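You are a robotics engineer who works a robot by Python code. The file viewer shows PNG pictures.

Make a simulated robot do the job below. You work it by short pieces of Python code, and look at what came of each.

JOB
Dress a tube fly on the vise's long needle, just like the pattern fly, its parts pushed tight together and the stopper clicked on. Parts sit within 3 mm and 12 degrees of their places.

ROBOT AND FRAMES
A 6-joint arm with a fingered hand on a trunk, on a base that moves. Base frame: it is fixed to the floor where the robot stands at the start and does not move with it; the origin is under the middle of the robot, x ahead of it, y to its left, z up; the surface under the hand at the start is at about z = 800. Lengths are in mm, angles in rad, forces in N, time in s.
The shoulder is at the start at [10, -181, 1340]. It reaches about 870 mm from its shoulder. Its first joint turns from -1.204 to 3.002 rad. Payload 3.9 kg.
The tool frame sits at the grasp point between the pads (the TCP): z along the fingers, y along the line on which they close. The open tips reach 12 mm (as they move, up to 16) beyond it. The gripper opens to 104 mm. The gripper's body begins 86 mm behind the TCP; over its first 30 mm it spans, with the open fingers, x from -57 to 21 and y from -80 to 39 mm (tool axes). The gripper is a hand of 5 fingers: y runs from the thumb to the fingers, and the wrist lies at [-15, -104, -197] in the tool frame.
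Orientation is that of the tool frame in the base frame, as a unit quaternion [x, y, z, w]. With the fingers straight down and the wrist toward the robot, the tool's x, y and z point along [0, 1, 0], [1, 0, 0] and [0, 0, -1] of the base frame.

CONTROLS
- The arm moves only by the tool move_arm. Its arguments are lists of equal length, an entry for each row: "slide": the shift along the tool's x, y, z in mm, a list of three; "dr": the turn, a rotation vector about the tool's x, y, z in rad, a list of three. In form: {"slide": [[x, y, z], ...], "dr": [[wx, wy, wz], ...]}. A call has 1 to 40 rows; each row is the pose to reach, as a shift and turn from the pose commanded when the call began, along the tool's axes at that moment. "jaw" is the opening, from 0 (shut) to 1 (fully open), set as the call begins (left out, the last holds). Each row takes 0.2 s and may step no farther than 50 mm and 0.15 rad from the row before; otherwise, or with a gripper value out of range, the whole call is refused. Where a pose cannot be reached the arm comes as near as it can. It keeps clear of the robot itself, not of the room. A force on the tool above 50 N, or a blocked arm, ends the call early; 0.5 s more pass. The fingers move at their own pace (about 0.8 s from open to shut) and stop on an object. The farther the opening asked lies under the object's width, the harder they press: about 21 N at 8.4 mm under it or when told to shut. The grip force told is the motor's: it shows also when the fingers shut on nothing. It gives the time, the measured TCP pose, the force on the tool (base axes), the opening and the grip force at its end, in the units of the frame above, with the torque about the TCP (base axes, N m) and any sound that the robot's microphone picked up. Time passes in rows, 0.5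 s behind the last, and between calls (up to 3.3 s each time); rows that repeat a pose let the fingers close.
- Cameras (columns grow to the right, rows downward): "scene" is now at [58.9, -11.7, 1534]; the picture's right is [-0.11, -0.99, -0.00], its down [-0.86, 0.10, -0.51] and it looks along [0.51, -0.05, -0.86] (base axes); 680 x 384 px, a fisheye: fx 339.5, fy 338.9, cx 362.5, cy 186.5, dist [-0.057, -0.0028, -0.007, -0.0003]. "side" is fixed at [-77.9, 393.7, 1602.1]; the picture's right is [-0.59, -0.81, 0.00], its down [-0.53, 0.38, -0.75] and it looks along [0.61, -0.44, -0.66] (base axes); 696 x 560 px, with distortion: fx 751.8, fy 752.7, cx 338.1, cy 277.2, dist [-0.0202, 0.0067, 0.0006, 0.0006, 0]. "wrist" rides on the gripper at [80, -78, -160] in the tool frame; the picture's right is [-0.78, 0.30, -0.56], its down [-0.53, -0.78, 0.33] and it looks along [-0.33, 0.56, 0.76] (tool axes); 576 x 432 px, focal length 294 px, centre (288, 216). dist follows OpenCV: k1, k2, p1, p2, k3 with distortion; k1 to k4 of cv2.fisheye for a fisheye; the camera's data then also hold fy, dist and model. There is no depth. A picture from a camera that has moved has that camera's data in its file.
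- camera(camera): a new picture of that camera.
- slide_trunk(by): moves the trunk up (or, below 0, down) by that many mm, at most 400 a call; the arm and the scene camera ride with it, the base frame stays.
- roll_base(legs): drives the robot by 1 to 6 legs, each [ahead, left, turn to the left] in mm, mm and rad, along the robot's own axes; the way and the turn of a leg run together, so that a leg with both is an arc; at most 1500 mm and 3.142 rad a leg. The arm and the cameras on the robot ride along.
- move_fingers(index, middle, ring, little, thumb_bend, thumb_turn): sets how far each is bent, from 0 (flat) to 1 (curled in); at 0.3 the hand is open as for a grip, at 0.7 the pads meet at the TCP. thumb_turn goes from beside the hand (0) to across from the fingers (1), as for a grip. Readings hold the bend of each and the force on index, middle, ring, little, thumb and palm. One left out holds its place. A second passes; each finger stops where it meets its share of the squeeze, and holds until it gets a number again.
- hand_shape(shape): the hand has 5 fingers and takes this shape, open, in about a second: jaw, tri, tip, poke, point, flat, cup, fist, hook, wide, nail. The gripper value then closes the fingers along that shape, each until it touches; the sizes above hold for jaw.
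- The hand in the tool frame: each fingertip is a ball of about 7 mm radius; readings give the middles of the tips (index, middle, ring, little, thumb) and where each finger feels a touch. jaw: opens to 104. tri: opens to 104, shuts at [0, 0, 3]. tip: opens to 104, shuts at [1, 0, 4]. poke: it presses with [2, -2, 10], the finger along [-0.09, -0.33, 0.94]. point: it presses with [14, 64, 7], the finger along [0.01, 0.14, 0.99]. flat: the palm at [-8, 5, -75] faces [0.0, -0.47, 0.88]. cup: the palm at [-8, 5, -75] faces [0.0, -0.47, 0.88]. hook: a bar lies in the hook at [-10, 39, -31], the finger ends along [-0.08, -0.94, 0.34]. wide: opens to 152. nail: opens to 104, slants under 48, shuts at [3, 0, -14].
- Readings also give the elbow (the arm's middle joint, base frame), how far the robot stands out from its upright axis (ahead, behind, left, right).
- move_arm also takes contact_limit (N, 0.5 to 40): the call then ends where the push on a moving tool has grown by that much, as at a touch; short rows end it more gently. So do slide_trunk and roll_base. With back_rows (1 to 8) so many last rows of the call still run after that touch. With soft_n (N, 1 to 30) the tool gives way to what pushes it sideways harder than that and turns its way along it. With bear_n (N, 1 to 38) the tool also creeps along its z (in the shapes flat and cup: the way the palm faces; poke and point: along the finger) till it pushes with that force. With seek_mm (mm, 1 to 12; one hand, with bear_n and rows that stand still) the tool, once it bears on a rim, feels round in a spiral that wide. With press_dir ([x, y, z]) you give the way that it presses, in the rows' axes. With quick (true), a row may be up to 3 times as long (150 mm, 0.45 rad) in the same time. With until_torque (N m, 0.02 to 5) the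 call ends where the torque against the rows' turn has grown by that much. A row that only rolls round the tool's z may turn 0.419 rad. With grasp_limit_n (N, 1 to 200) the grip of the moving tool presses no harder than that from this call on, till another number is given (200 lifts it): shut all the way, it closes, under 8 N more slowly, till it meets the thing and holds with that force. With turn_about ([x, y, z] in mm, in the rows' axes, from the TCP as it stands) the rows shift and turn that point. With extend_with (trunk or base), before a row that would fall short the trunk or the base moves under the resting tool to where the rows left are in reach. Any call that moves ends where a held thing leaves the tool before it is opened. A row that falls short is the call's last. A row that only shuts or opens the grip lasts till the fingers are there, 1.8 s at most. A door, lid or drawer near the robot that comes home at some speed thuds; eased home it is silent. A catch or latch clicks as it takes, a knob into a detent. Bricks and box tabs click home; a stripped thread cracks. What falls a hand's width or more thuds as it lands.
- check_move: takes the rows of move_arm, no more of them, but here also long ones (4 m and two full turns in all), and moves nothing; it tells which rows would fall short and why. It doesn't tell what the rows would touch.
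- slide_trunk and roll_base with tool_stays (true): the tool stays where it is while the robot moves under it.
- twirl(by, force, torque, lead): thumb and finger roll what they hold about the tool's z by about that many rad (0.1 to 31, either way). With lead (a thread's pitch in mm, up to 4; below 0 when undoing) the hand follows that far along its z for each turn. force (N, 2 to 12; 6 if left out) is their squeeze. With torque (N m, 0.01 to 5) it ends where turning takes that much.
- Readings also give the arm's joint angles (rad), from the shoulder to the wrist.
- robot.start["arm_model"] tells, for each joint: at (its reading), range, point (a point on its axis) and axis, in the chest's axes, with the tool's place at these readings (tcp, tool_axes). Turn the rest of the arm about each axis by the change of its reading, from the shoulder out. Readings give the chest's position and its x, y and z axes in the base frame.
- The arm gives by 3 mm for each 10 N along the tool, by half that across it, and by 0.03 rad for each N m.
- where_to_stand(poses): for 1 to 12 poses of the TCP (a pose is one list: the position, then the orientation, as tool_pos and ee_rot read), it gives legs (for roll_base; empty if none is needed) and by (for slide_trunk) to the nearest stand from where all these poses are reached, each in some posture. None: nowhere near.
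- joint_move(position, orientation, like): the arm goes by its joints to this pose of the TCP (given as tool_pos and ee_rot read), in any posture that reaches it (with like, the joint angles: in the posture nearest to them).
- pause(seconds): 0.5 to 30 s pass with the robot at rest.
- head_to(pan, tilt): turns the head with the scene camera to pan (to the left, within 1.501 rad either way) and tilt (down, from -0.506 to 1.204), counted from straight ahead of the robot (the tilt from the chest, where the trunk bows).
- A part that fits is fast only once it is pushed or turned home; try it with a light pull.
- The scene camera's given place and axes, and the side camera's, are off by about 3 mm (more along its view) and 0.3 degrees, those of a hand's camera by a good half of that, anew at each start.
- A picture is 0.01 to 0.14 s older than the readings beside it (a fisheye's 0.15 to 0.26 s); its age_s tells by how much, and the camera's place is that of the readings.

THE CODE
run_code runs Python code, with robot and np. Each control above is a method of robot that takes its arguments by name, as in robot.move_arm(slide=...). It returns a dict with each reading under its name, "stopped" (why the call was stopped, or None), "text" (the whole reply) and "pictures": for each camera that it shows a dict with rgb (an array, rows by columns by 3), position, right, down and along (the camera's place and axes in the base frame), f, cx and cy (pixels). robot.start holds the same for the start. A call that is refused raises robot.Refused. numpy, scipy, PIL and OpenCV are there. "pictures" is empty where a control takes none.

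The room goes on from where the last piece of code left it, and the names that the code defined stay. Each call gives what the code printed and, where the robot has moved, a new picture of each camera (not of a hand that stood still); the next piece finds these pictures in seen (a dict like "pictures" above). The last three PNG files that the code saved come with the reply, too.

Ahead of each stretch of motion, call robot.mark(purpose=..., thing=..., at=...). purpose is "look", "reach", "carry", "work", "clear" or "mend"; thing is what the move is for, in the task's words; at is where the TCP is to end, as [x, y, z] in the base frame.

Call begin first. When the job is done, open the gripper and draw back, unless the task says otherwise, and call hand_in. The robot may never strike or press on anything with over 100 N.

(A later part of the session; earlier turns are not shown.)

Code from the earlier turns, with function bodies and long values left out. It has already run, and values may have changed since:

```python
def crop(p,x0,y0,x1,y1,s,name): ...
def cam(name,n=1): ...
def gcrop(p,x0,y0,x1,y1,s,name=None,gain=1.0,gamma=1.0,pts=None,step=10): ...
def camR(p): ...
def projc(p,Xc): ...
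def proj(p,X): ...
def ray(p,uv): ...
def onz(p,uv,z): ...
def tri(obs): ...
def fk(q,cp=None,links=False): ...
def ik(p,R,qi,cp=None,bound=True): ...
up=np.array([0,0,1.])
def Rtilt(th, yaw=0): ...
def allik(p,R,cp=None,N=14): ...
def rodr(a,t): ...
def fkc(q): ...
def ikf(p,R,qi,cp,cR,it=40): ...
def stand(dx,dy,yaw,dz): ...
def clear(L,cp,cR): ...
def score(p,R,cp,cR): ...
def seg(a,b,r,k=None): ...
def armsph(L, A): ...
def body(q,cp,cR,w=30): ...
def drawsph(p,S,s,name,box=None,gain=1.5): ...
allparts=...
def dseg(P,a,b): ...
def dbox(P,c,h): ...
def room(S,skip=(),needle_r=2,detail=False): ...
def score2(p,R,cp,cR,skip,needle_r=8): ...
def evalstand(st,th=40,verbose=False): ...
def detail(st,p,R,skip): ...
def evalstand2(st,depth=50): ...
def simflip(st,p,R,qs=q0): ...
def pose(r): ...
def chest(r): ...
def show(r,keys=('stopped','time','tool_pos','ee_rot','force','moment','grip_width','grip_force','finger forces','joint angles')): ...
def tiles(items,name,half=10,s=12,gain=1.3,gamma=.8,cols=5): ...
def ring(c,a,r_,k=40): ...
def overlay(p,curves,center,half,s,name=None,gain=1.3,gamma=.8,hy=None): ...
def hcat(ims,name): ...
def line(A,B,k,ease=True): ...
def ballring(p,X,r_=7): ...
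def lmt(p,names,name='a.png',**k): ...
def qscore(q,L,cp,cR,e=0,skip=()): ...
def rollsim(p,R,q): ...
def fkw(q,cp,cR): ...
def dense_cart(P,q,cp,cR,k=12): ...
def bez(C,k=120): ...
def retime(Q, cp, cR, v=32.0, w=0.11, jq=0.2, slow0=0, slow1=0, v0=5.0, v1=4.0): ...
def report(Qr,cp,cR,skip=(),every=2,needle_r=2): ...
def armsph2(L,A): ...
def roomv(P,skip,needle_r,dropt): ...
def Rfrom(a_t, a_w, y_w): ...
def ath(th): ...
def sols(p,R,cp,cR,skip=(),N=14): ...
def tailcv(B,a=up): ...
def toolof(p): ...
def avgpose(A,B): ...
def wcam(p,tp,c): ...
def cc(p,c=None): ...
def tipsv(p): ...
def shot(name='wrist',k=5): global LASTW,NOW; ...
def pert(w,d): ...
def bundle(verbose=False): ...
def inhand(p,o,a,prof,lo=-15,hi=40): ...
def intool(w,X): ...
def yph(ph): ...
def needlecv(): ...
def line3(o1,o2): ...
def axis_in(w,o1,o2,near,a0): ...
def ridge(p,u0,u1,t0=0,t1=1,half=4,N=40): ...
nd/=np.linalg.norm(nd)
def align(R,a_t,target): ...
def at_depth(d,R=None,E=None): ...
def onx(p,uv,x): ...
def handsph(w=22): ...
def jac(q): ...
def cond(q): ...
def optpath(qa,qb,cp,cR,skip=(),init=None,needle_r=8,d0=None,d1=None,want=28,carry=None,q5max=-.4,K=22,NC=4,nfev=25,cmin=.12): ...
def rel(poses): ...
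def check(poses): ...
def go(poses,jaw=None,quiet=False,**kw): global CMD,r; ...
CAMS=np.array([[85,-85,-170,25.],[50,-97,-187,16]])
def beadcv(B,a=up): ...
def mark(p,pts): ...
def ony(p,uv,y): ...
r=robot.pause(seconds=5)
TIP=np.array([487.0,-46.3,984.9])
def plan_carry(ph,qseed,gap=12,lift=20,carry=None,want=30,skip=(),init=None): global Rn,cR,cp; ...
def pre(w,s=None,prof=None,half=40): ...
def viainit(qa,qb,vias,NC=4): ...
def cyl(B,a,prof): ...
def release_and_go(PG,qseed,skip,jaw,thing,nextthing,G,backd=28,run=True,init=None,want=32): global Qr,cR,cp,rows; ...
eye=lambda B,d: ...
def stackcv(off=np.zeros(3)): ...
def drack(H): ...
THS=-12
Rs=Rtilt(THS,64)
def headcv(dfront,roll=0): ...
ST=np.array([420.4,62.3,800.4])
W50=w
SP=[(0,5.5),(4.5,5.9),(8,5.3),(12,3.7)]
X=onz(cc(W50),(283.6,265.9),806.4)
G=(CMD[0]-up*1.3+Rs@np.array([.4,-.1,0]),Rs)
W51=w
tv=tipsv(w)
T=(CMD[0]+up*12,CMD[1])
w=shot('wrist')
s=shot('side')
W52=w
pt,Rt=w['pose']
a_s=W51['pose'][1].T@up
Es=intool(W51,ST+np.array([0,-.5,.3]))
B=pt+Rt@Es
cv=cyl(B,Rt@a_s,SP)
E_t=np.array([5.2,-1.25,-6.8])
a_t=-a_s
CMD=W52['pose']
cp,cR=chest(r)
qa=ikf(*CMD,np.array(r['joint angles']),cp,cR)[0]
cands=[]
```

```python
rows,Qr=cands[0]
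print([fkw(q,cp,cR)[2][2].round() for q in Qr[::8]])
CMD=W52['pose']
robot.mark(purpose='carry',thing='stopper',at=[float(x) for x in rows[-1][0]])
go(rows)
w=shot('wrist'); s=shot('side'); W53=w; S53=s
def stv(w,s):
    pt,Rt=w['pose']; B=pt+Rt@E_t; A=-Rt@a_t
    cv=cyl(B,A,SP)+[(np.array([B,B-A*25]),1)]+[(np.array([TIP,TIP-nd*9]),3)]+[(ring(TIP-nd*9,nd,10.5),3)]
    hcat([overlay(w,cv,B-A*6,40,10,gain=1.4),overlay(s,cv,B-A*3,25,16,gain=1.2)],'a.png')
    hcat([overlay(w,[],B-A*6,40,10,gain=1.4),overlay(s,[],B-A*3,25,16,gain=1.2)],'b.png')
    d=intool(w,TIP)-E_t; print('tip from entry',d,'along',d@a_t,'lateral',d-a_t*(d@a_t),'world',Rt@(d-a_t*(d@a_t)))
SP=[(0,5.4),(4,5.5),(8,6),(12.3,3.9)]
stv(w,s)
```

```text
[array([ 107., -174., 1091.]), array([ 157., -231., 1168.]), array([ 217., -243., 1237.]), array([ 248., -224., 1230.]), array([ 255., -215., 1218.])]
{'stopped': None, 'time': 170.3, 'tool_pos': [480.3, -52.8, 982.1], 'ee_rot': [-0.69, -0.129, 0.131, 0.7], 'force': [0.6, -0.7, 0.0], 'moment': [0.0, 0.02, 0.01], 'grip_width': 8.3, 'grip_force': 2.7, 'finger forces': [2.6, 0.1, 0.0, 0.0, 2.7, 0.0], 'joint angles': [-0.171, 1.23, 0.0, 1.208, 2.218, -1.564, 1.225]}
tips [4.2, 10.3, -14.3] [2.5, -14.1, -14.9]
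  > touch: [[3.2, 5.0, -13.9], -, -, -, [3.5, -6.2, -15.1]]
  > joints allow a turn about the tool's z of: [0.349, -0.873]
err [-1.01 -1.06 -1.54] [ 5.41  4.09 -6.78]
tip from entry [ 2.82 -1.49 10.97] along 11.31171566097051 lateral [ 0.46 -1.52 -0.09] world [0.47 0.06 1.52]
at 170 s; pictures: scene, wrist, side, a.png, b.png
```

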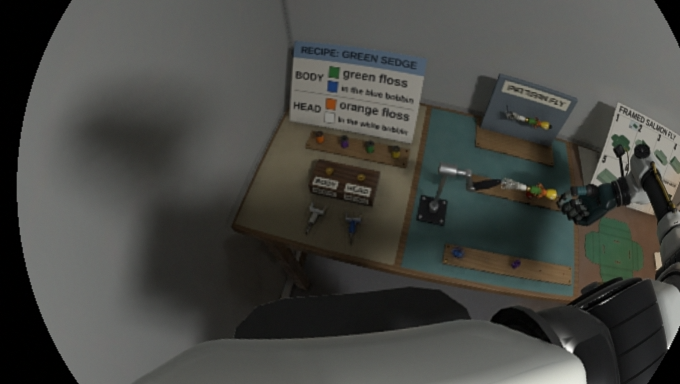

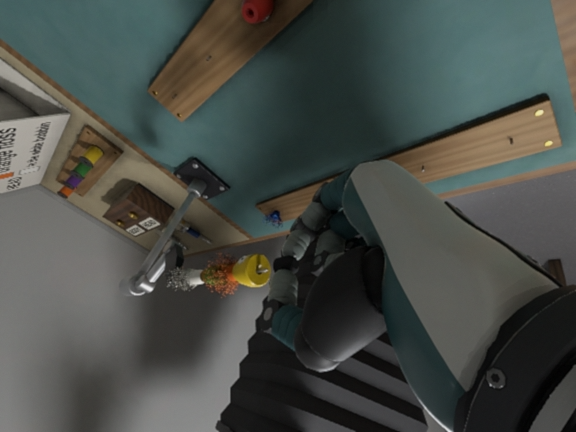

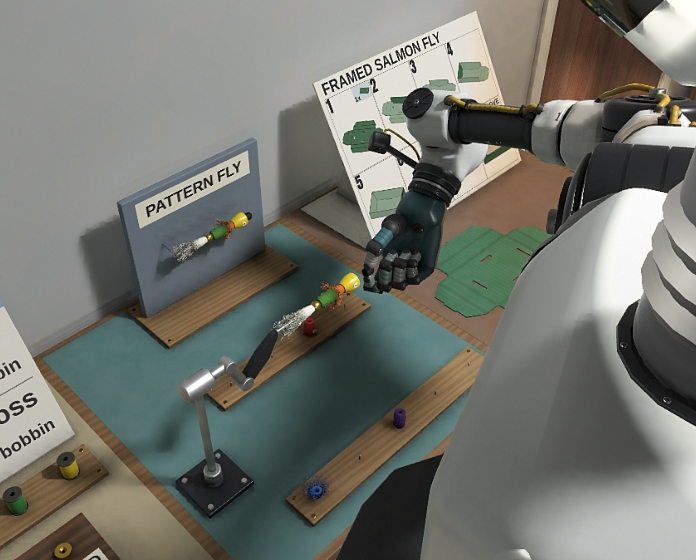

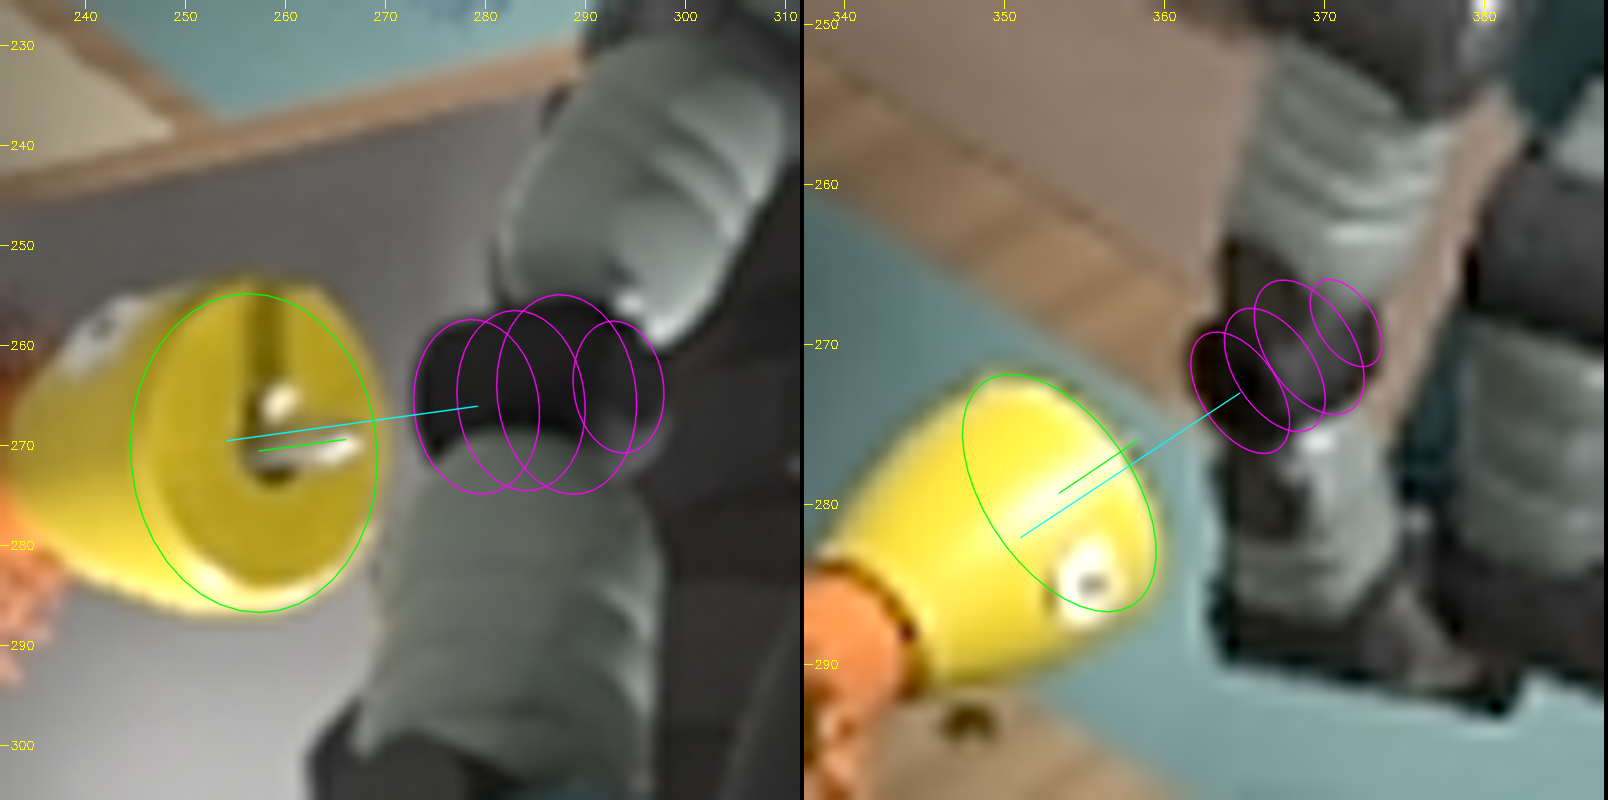

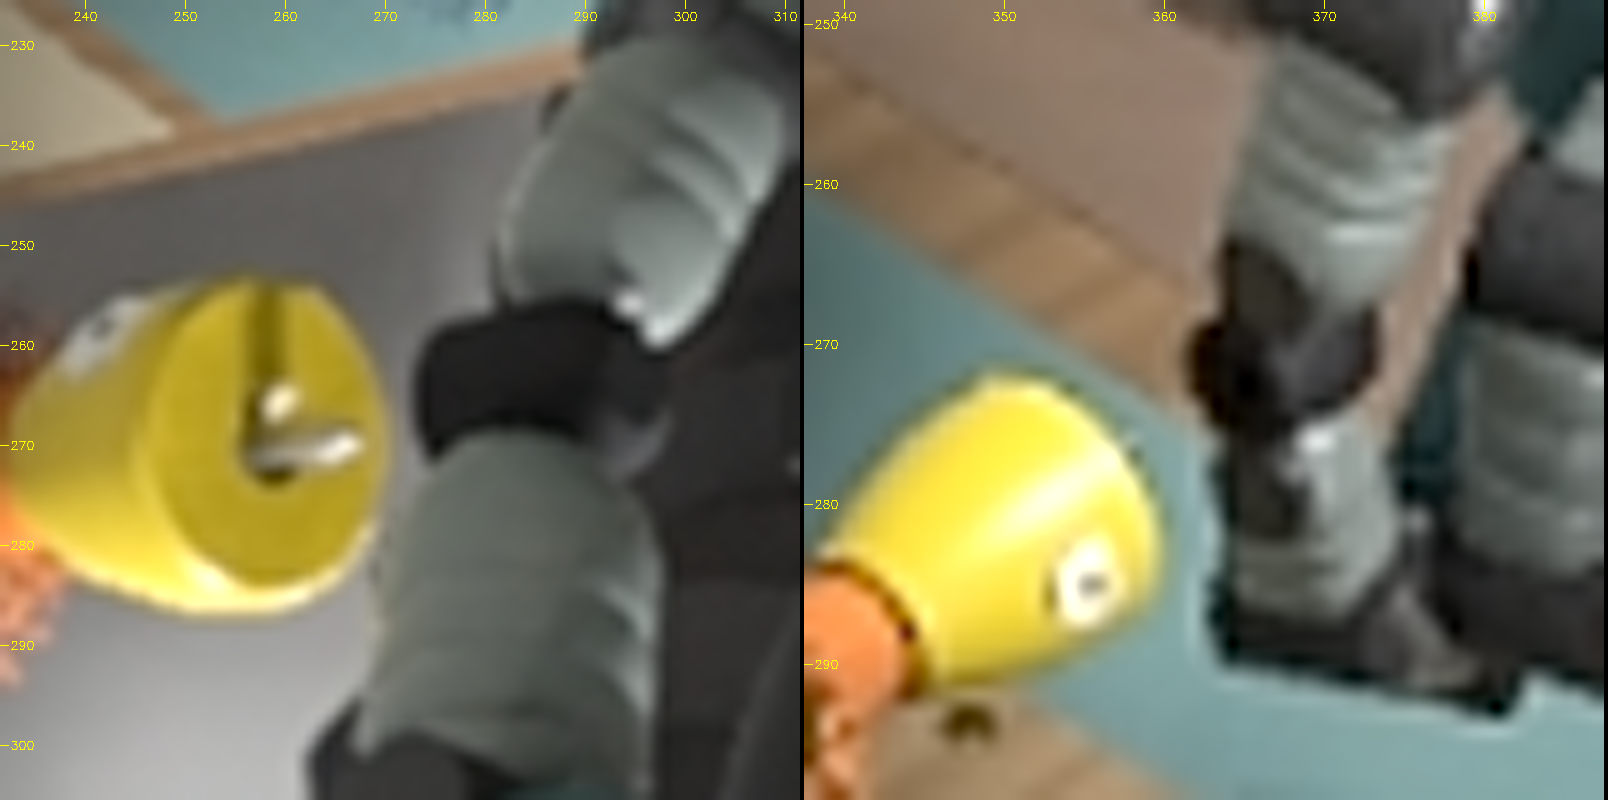

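```python
CMD=W53['pose']
rows=line(CMD,at_depth(-2.5),5)
robot.mark(purpose='carry',thing='stopper',at=[float(x) for x in at_depth(8)[0]])
go(rows,contact_limit=2)
w=shot('wrist'); s=shot('side'); W54=w; S54=s
stv(w,s)
```

```text
{'stopped': None, 'time': 171.5, 'tool_pos': [479.6, -44.3, 984.2], 'ee_rot': [-0.692, -0.133, 0.134, 0.696], 'force': [0.3, 0.5, -0.6], 'moment': [0.02, -0.01, 0.04], 'grip_width': 8.3, 'grip_force': 3.3, 'finger forces': [2.7, 0.1, 0.0, 0.0, 2.6, 0.0], 'joint angles': [-0.18, 1.236, 0.0, 1.248, 2.217, -1.543, 1.244]}
tips [4.2, 10.3, -14.3] [2.5, -14.1, -14.9]
  > touch: [[3.2, 4.9, -14.5], -, -, -, [3.2, -7.1, -15.3]]
  > joints allow a turn about the tool's z of: [0.349, -0.873]
err [-0.48  0.04  0.52] [-2.62  1.1   3.47]
tip from entry [0.4  0.13 2.38] along 2.4110986252047253 lateral [-0.11  0.12  0.02] world [-0.11 -0.02 -0.12]
at 172 s; pictures: scene, wrist, side, a.png, b.png
```

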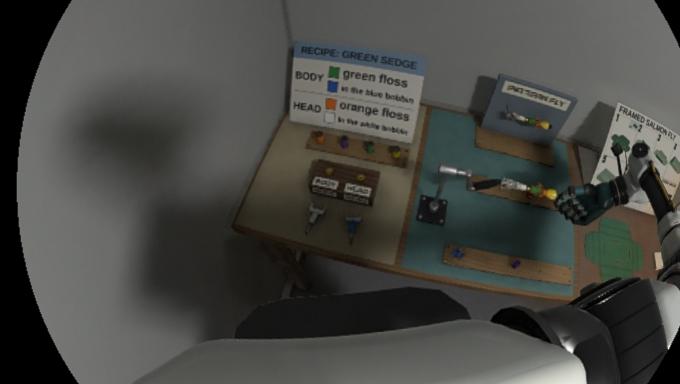

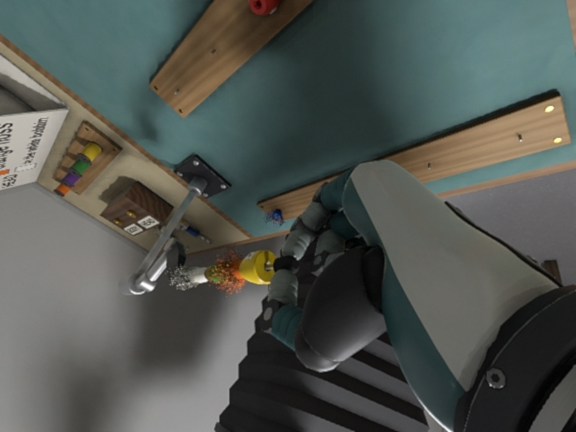

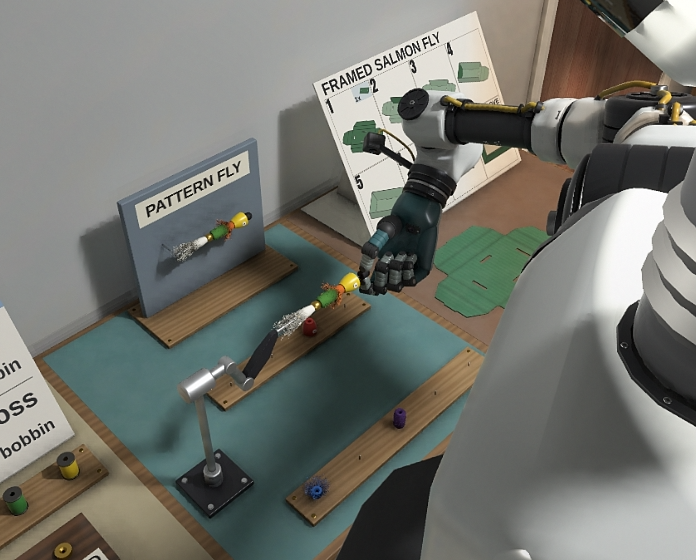

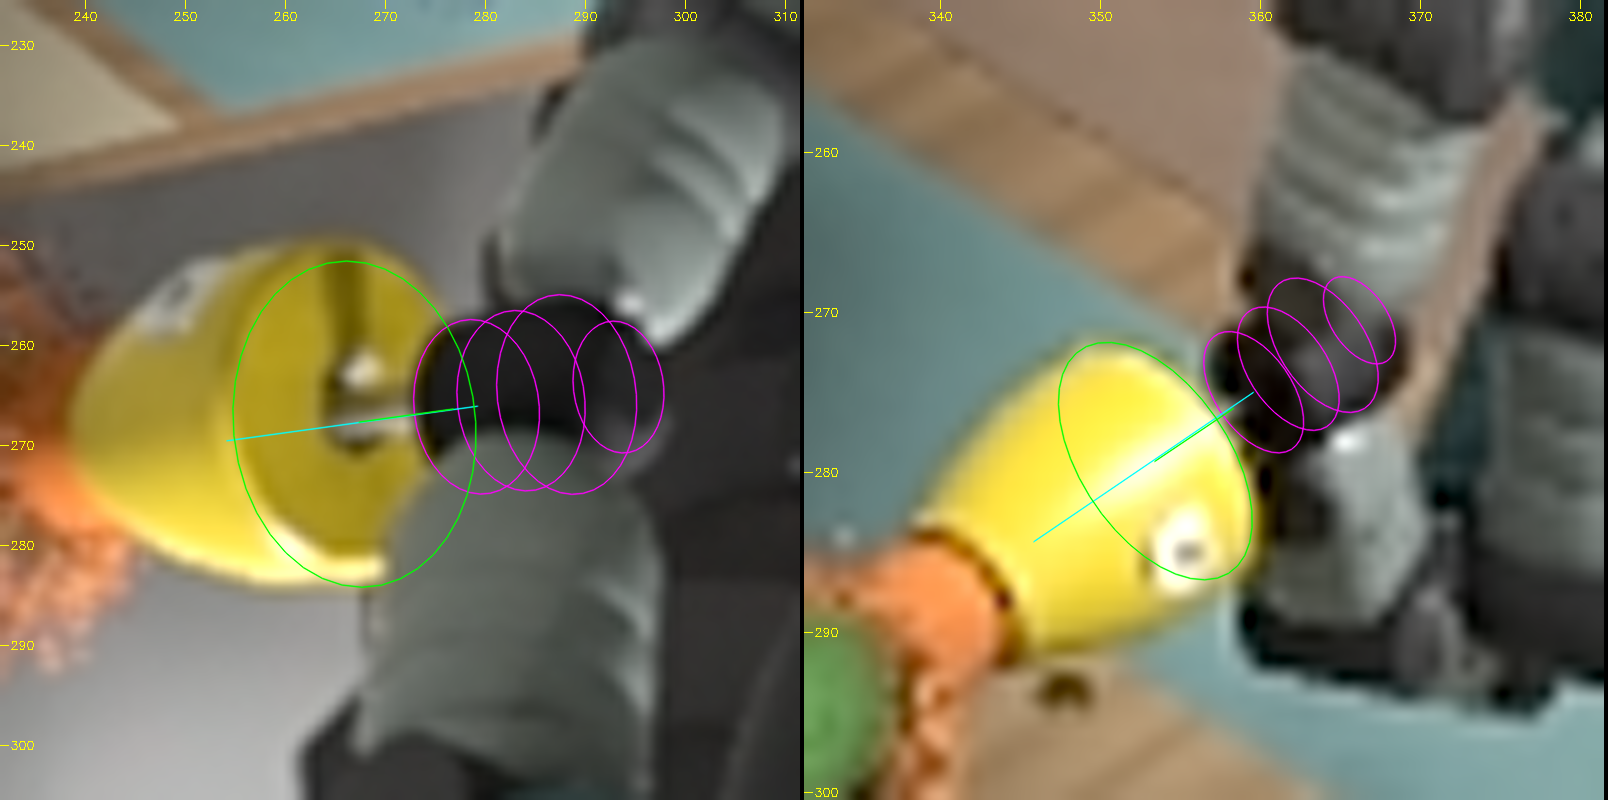

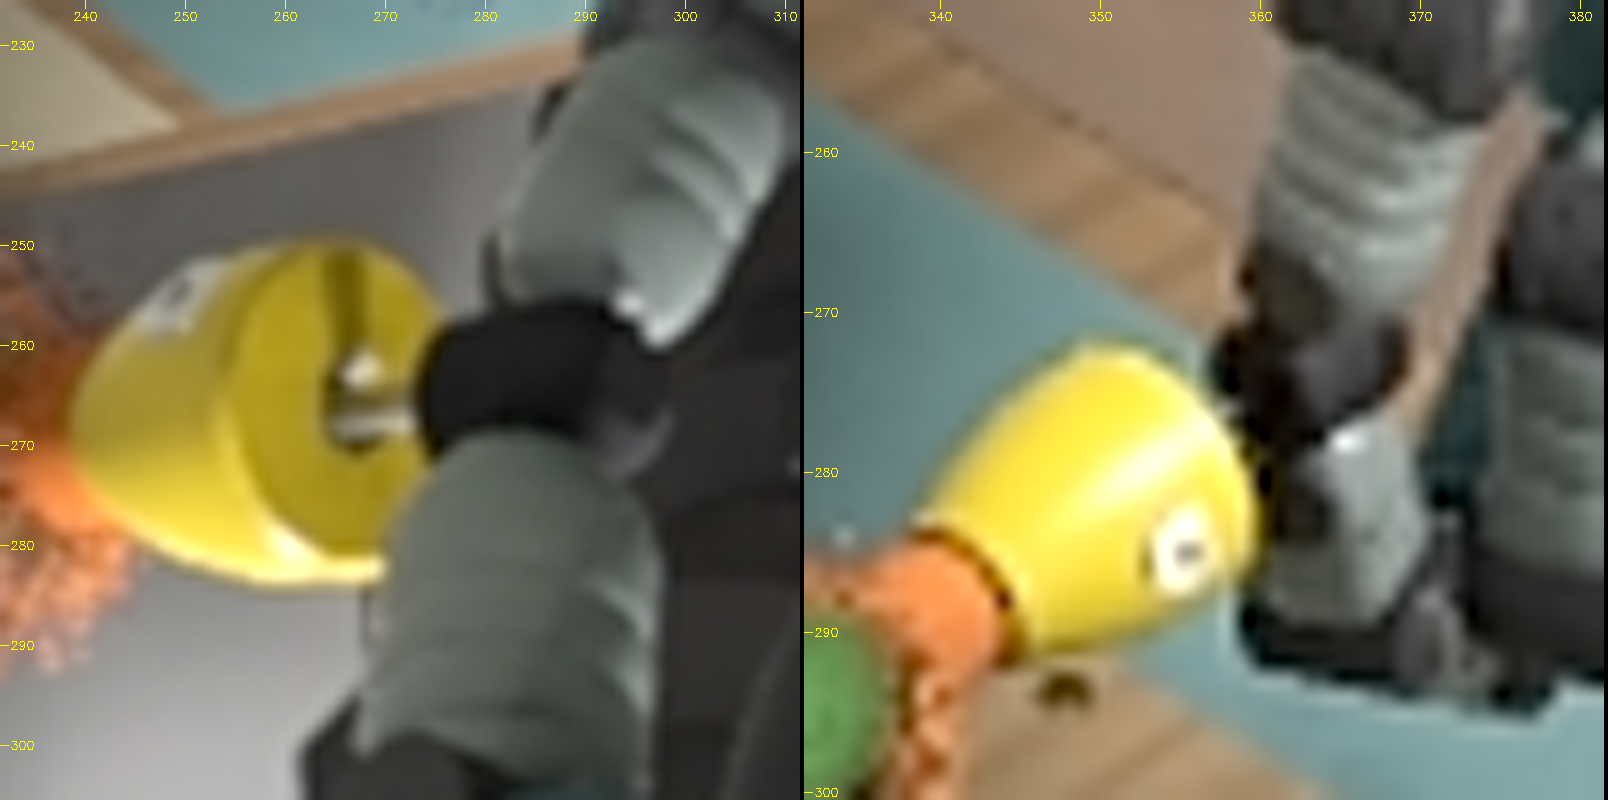

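```python
CMD=W54['pose']
rows=[at_depth(d) for d in (-1.3,0,1.3,2.6,3.8,4.8)]
go(rows,contact_limit=2.5)
w=shot('wrist'); s=shot('side'); W55=w; S55=s
stv(w,s)
```

```text
{'stopped': None, 'time': 173.0, 'tool_pos': [478.7, -37.0, 984.5], 'ee_rot': [-0.692, -0.133, 0.134, 0.696], 'force': [1.0, -0.9, -0.2], 'moment': [0.0, 0.0, 0.0], 'grip_width': 8.3, 'grip_force': 3.2, 'finger forces': [3.0, 0.0, 0.1, 0.0, 2.6, 0.1], 'joint angles': [-0.197, 1.244, 0.0, 1.279, 2.229, -1.517, 1.257]}
tips [4.2, 10.3, -14.3] [3.4, -13.0, -16.4]
  > touch: [[3.2, 6.2, -14.0], -, -, -, [3.0, -7.8, -14.8]]
  > joints allow a turn about the tool's z of: [0.349, -0.873]
err [-0.17  0.15  0.78] [-2.62  1.1   3.47]
tip from entry [-0.74  0.55 -5.  ] along -5.041828648416578 lateral [ 0.31  0.57 -0.07] world [ 0.32  0.06 -0.57]
at 173 s; pictures: scene, wrist, side, a.png, b.png
```

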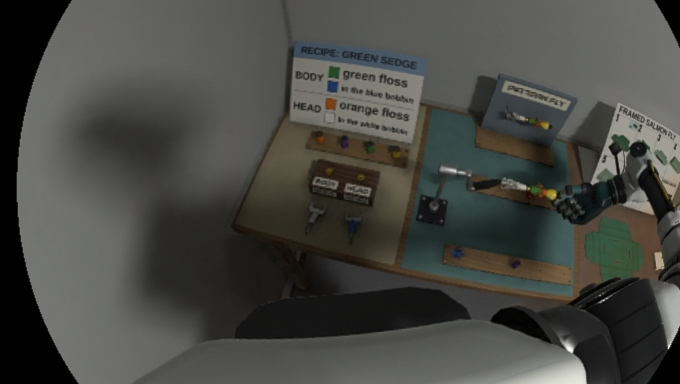

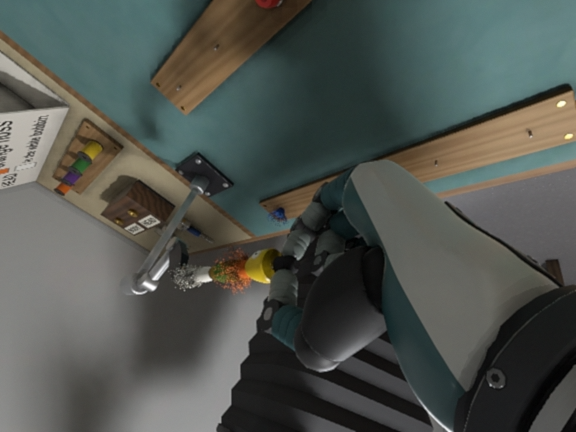

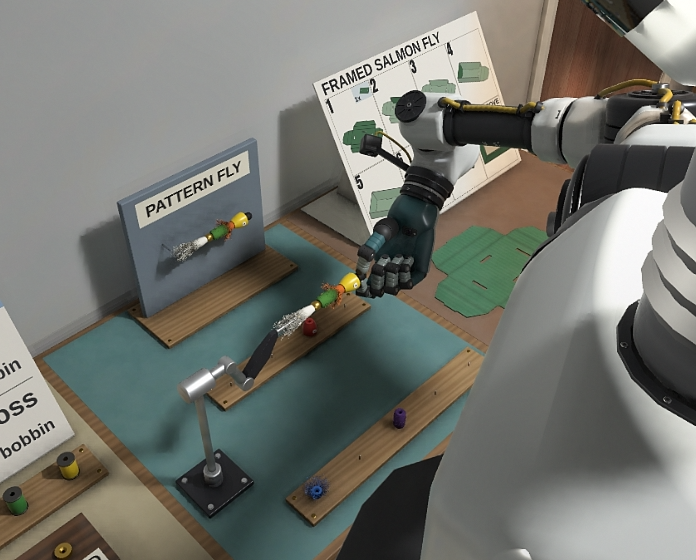

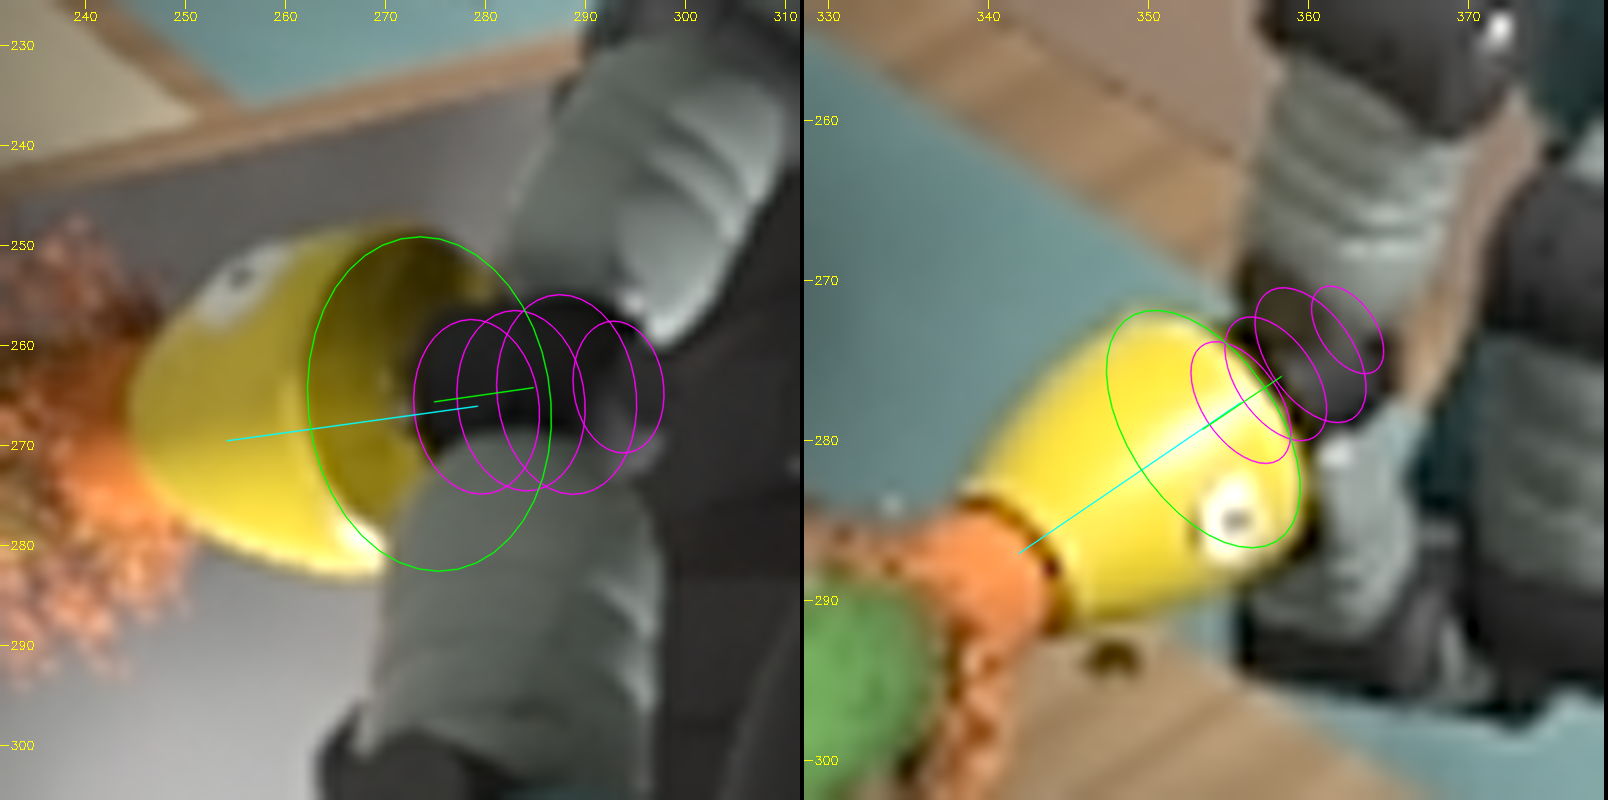

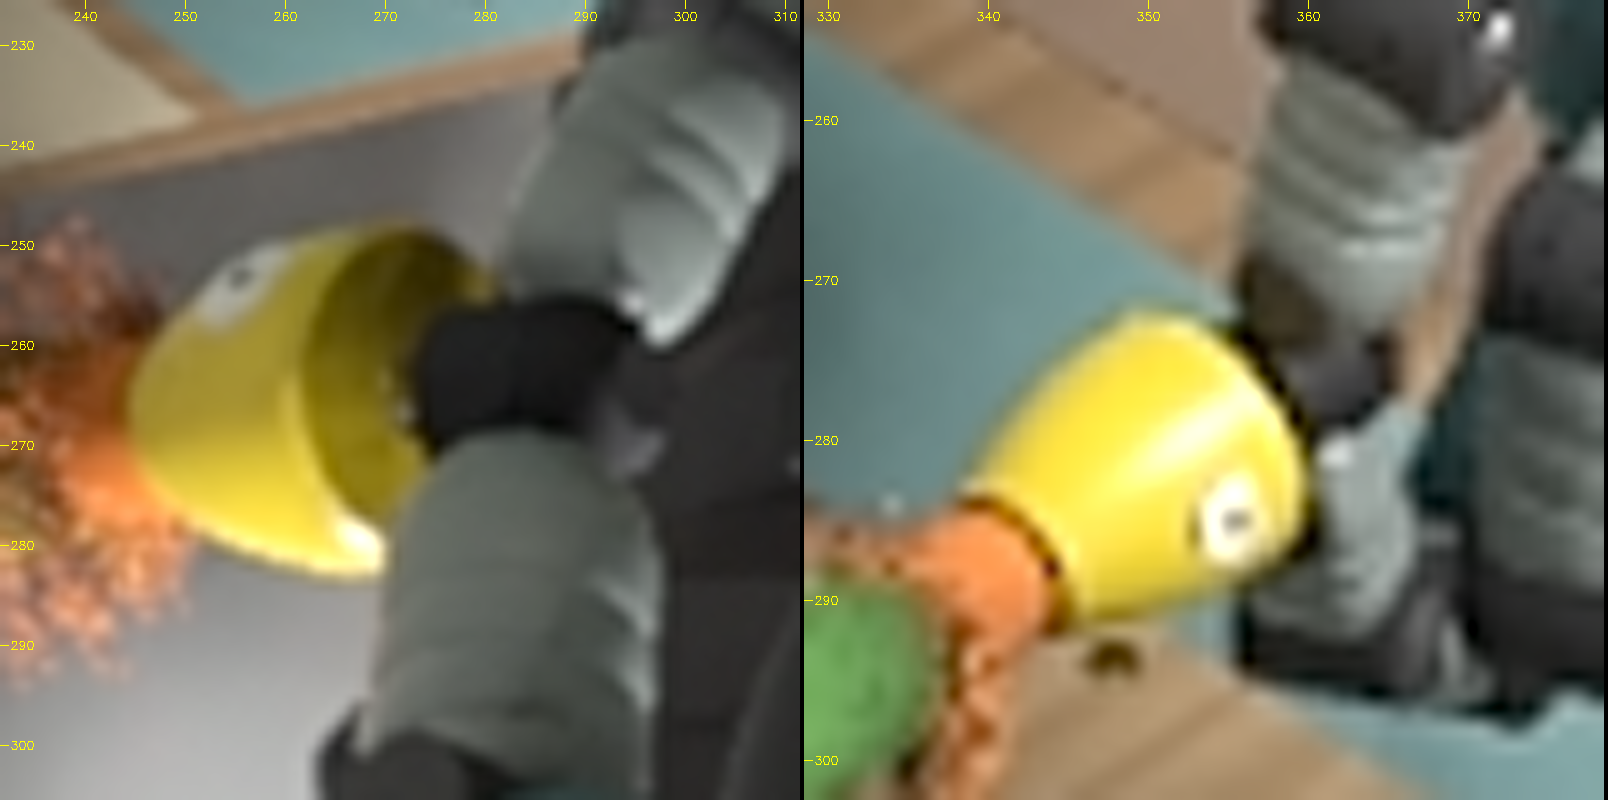

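```python
CMD=W55['pose']
rows=[at_depth(d) for d in (5,5,5.8,6.6,7.4,8.2,9,9.8,10.5,10.5,10.5)]
robot.mark(purpose='work',thing='stopper',at=[float(x) for x in at_depth(9.5)[0]])
go(rows,jaw=0,grasp_limit_n=12,contact_limit=10)
print(r['text'])
w=shot('wrist'); s=shot('side'); W56=w; S56=s
stv(w,s)
```

```text
{'stopped': None, 'time': 175.4, 'tool_pos': [478.7, -33.0, 983.3], 'ee_rot': [-0.692, -0.132, 0.131, 0.697], 'force': [0.6, -3.5, -1.1], 'moment': [-0.04, 0.0, -0.04], 'grip_width': 6.7, 'grip_force': 11.6, 'finger forces': [11.7, 0.0, 0.0, 0.0, 9.8, 0.0], 'joint angles': [-0.211, 1.25, 0.0, 1.297, 2.239, -1.491, 1.26]}
tips [4.2, 8.6, -13.9] [2.5, -12.3, -16.6]
  > mean force: [1.37, -3.25, -1.17]
  > touch: [[3.2, 5.0, -10.8], -, -, -, [2.8, -6.7, -15.2]]
  > joints allow a turn about the tool's z of: [0.349, -0.873]
  > heard: snap
err [ 0.78 -1.47 -0.45] [-0.71 -1.39 -2.36]
time: 175.4
tool_pos: [478.7, -33.0, 983.3]
ee_rot: [-0.692, -0.132, 0.131, 0.697]
force: [0.6, -3.5, -1.1]
mean force: [1.37, -3.25, -1.17]
moment: [-0.04, 0.0, -0.04]
grip_width: 6.7
grip_force: 11.6
shape: nail
bend: [0.75, 1.0, 1.0, 1.0, 0.5, 1.0]
finger forces: [11.7, 0.0, 0.0, 0.0, 9.8, 0.0]
fingertips: [[4.2, 8.6, -13.9], [-8.9, -1.7, -58.4], [-25.1, -3.9, -66.1], [-37.2, -5.7, -71.2], [2.5, -12.3, -16.6]]
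touch: [[3.2, 5.0, -10.8], -, -, -, [2.8, -6.7, -15.2]]
joint angles: [-0.211, 1.25, 0.0, 1.297, 2.239, -1.491, 1.26]
elbow: [251.6, -220.9, 1233.1]
joints allow a turn about the tool's z of: [0.349, -0.873]
trunk travel left (down, up): [-442.0, 15.0]
robot x, y, heading: [-6.6, 197.5, 0.52]
stands out: [326.0, 309.0, 293.0, 693.0]
chest position: [-32.6, 177.8, 1339.1]
chest axes: [[0.868, 0.4966, -0.0007], [-0.4965, 0.868, 0.0053], [0.0032, -0.0042, 1.0]]
head pan, tilt: [-0.112, 1.035]
heard: snap
tip from entry [-2.02 -0.94 -8.89] along -9.116266962290792 lateral [-0.12 -0.91  0.03] world [-0.12 -0.02  0.91]
at 176 s; pictures: scene, wrist, side, a.png, b.png
```

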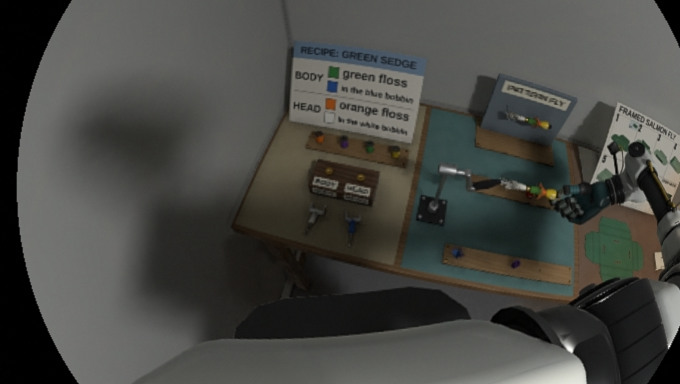

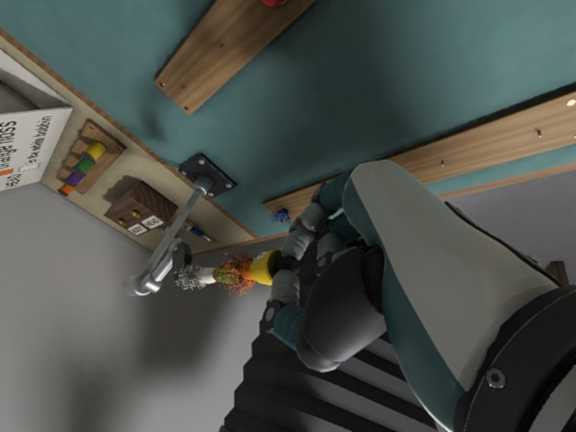

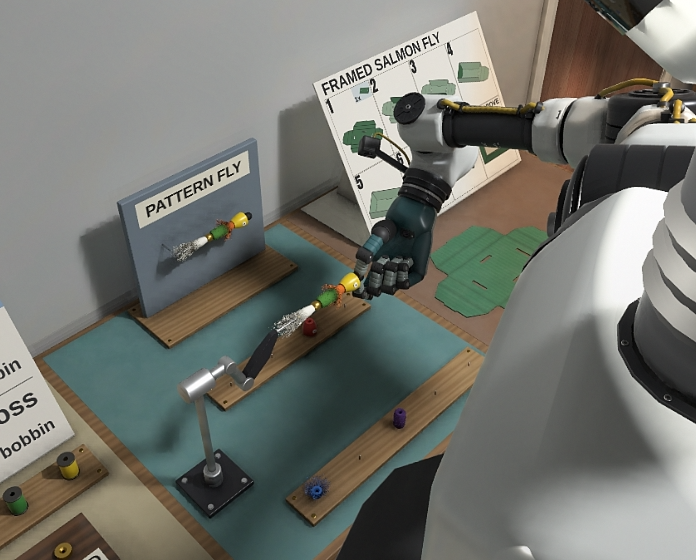

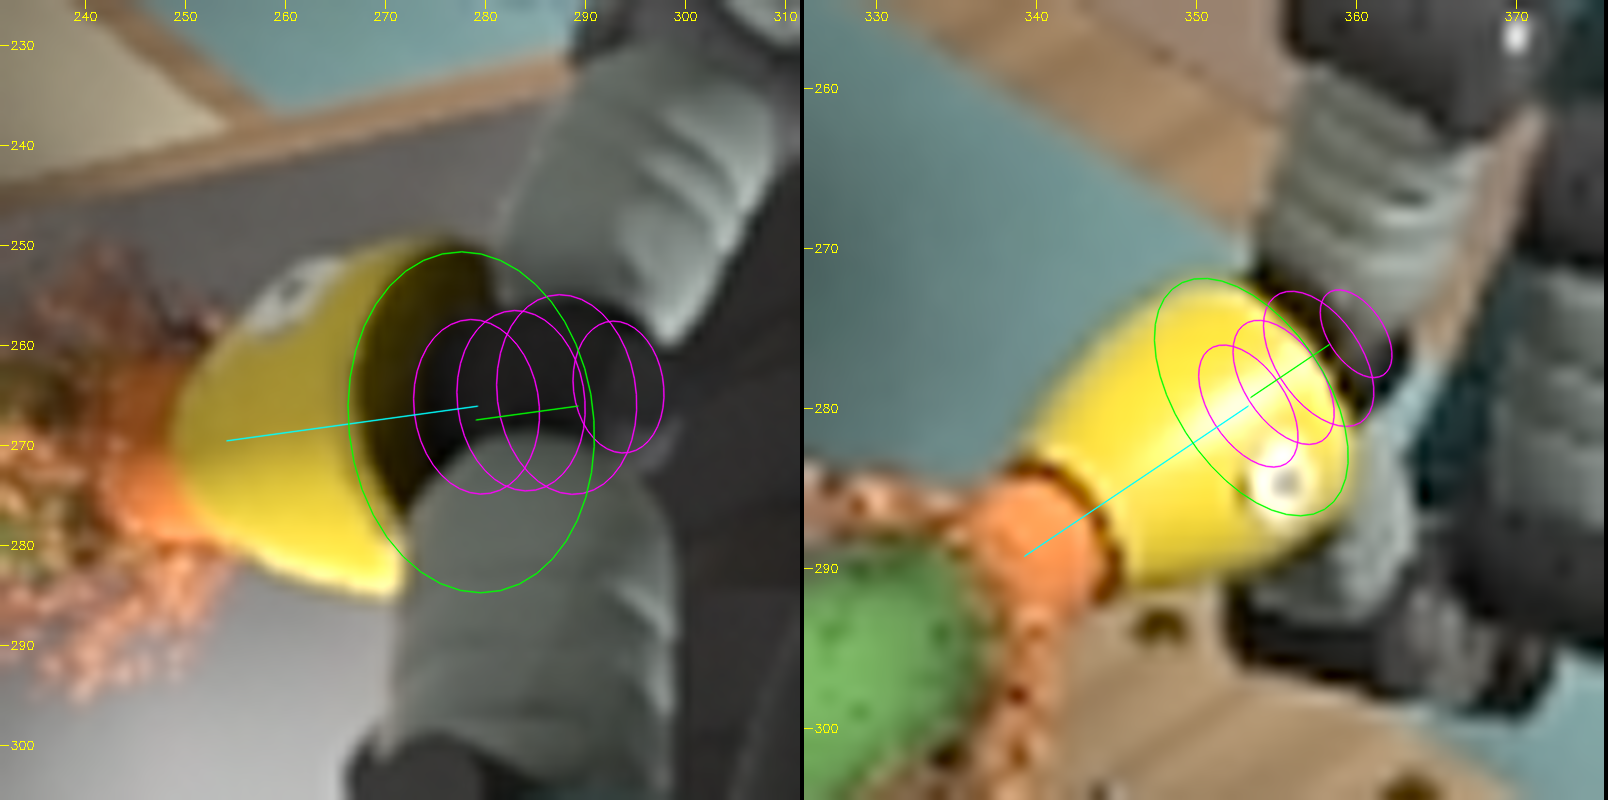

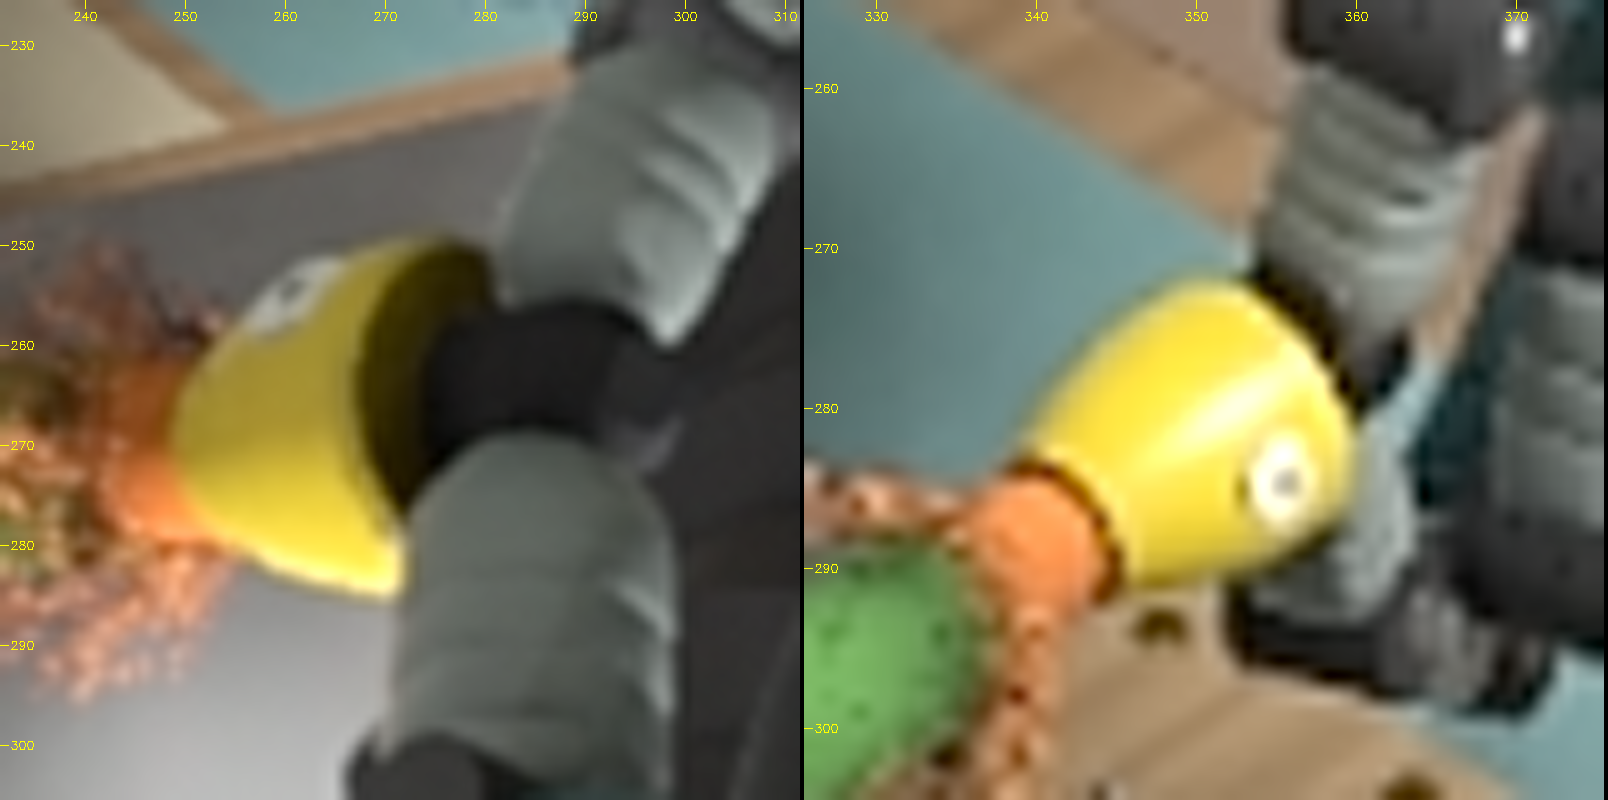

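```python
C0=CMD
rows=[(C0[0]+nd*d,C0[1]) for d in (.9,1.8,2.6,3.3,3.8,3.8,3.8,3.8)]
robot.mark(purpose='work',thing='stopper',at=[float(x) for x in rows[-1][0]])
go(rows,contact_limit=6.5)
w=shot('wrist'); s=shot('side'); W57=w; S57=s
stv(w,s)
```

```text
{'stopped': None, 'time': 177.3, 'tool_pos': [477.1, -35.0, 983.6], 'ee_rot': [-0.692, -0.133, 0.131, 0.698], 'force': [-1.2, -0.1, -0.1], 'moment': [-0.05, -0.01, -0.02], 'grip_width': 5.7, 'grip_force': 11.7, 'finger forces': [10.3, 0.0, 0.0, 0.0, 9.4, 0.0], 'joint angles': [-0.202, 1.243, 0.0, 1.286, 2.232, -1.503, 1.258]}
tips [5.1, 9.0, -13.5] [1.3, -13.1, -14.9]
  > mean force: [-1.69, -0.61, -0.55]
  > touch: [[4.9, 4.1, -9.9], -, -, -, [3.1, -7.2, -15.2]]
  > joints allow a turn about the tool's z of: [0.349, -0.873]
err [-1.45  0.27 -0.13] [ 0.94 -2.52 -1.24]
tip from entry [ 0.04 -0.79 -7.48] along -7.311523152801365 lateral [ 1.56 -0.77 -0.33] world [1.57 0.26 0.77]
at 177 s; pictures: scene, wrist, side, a.png, b.png
```

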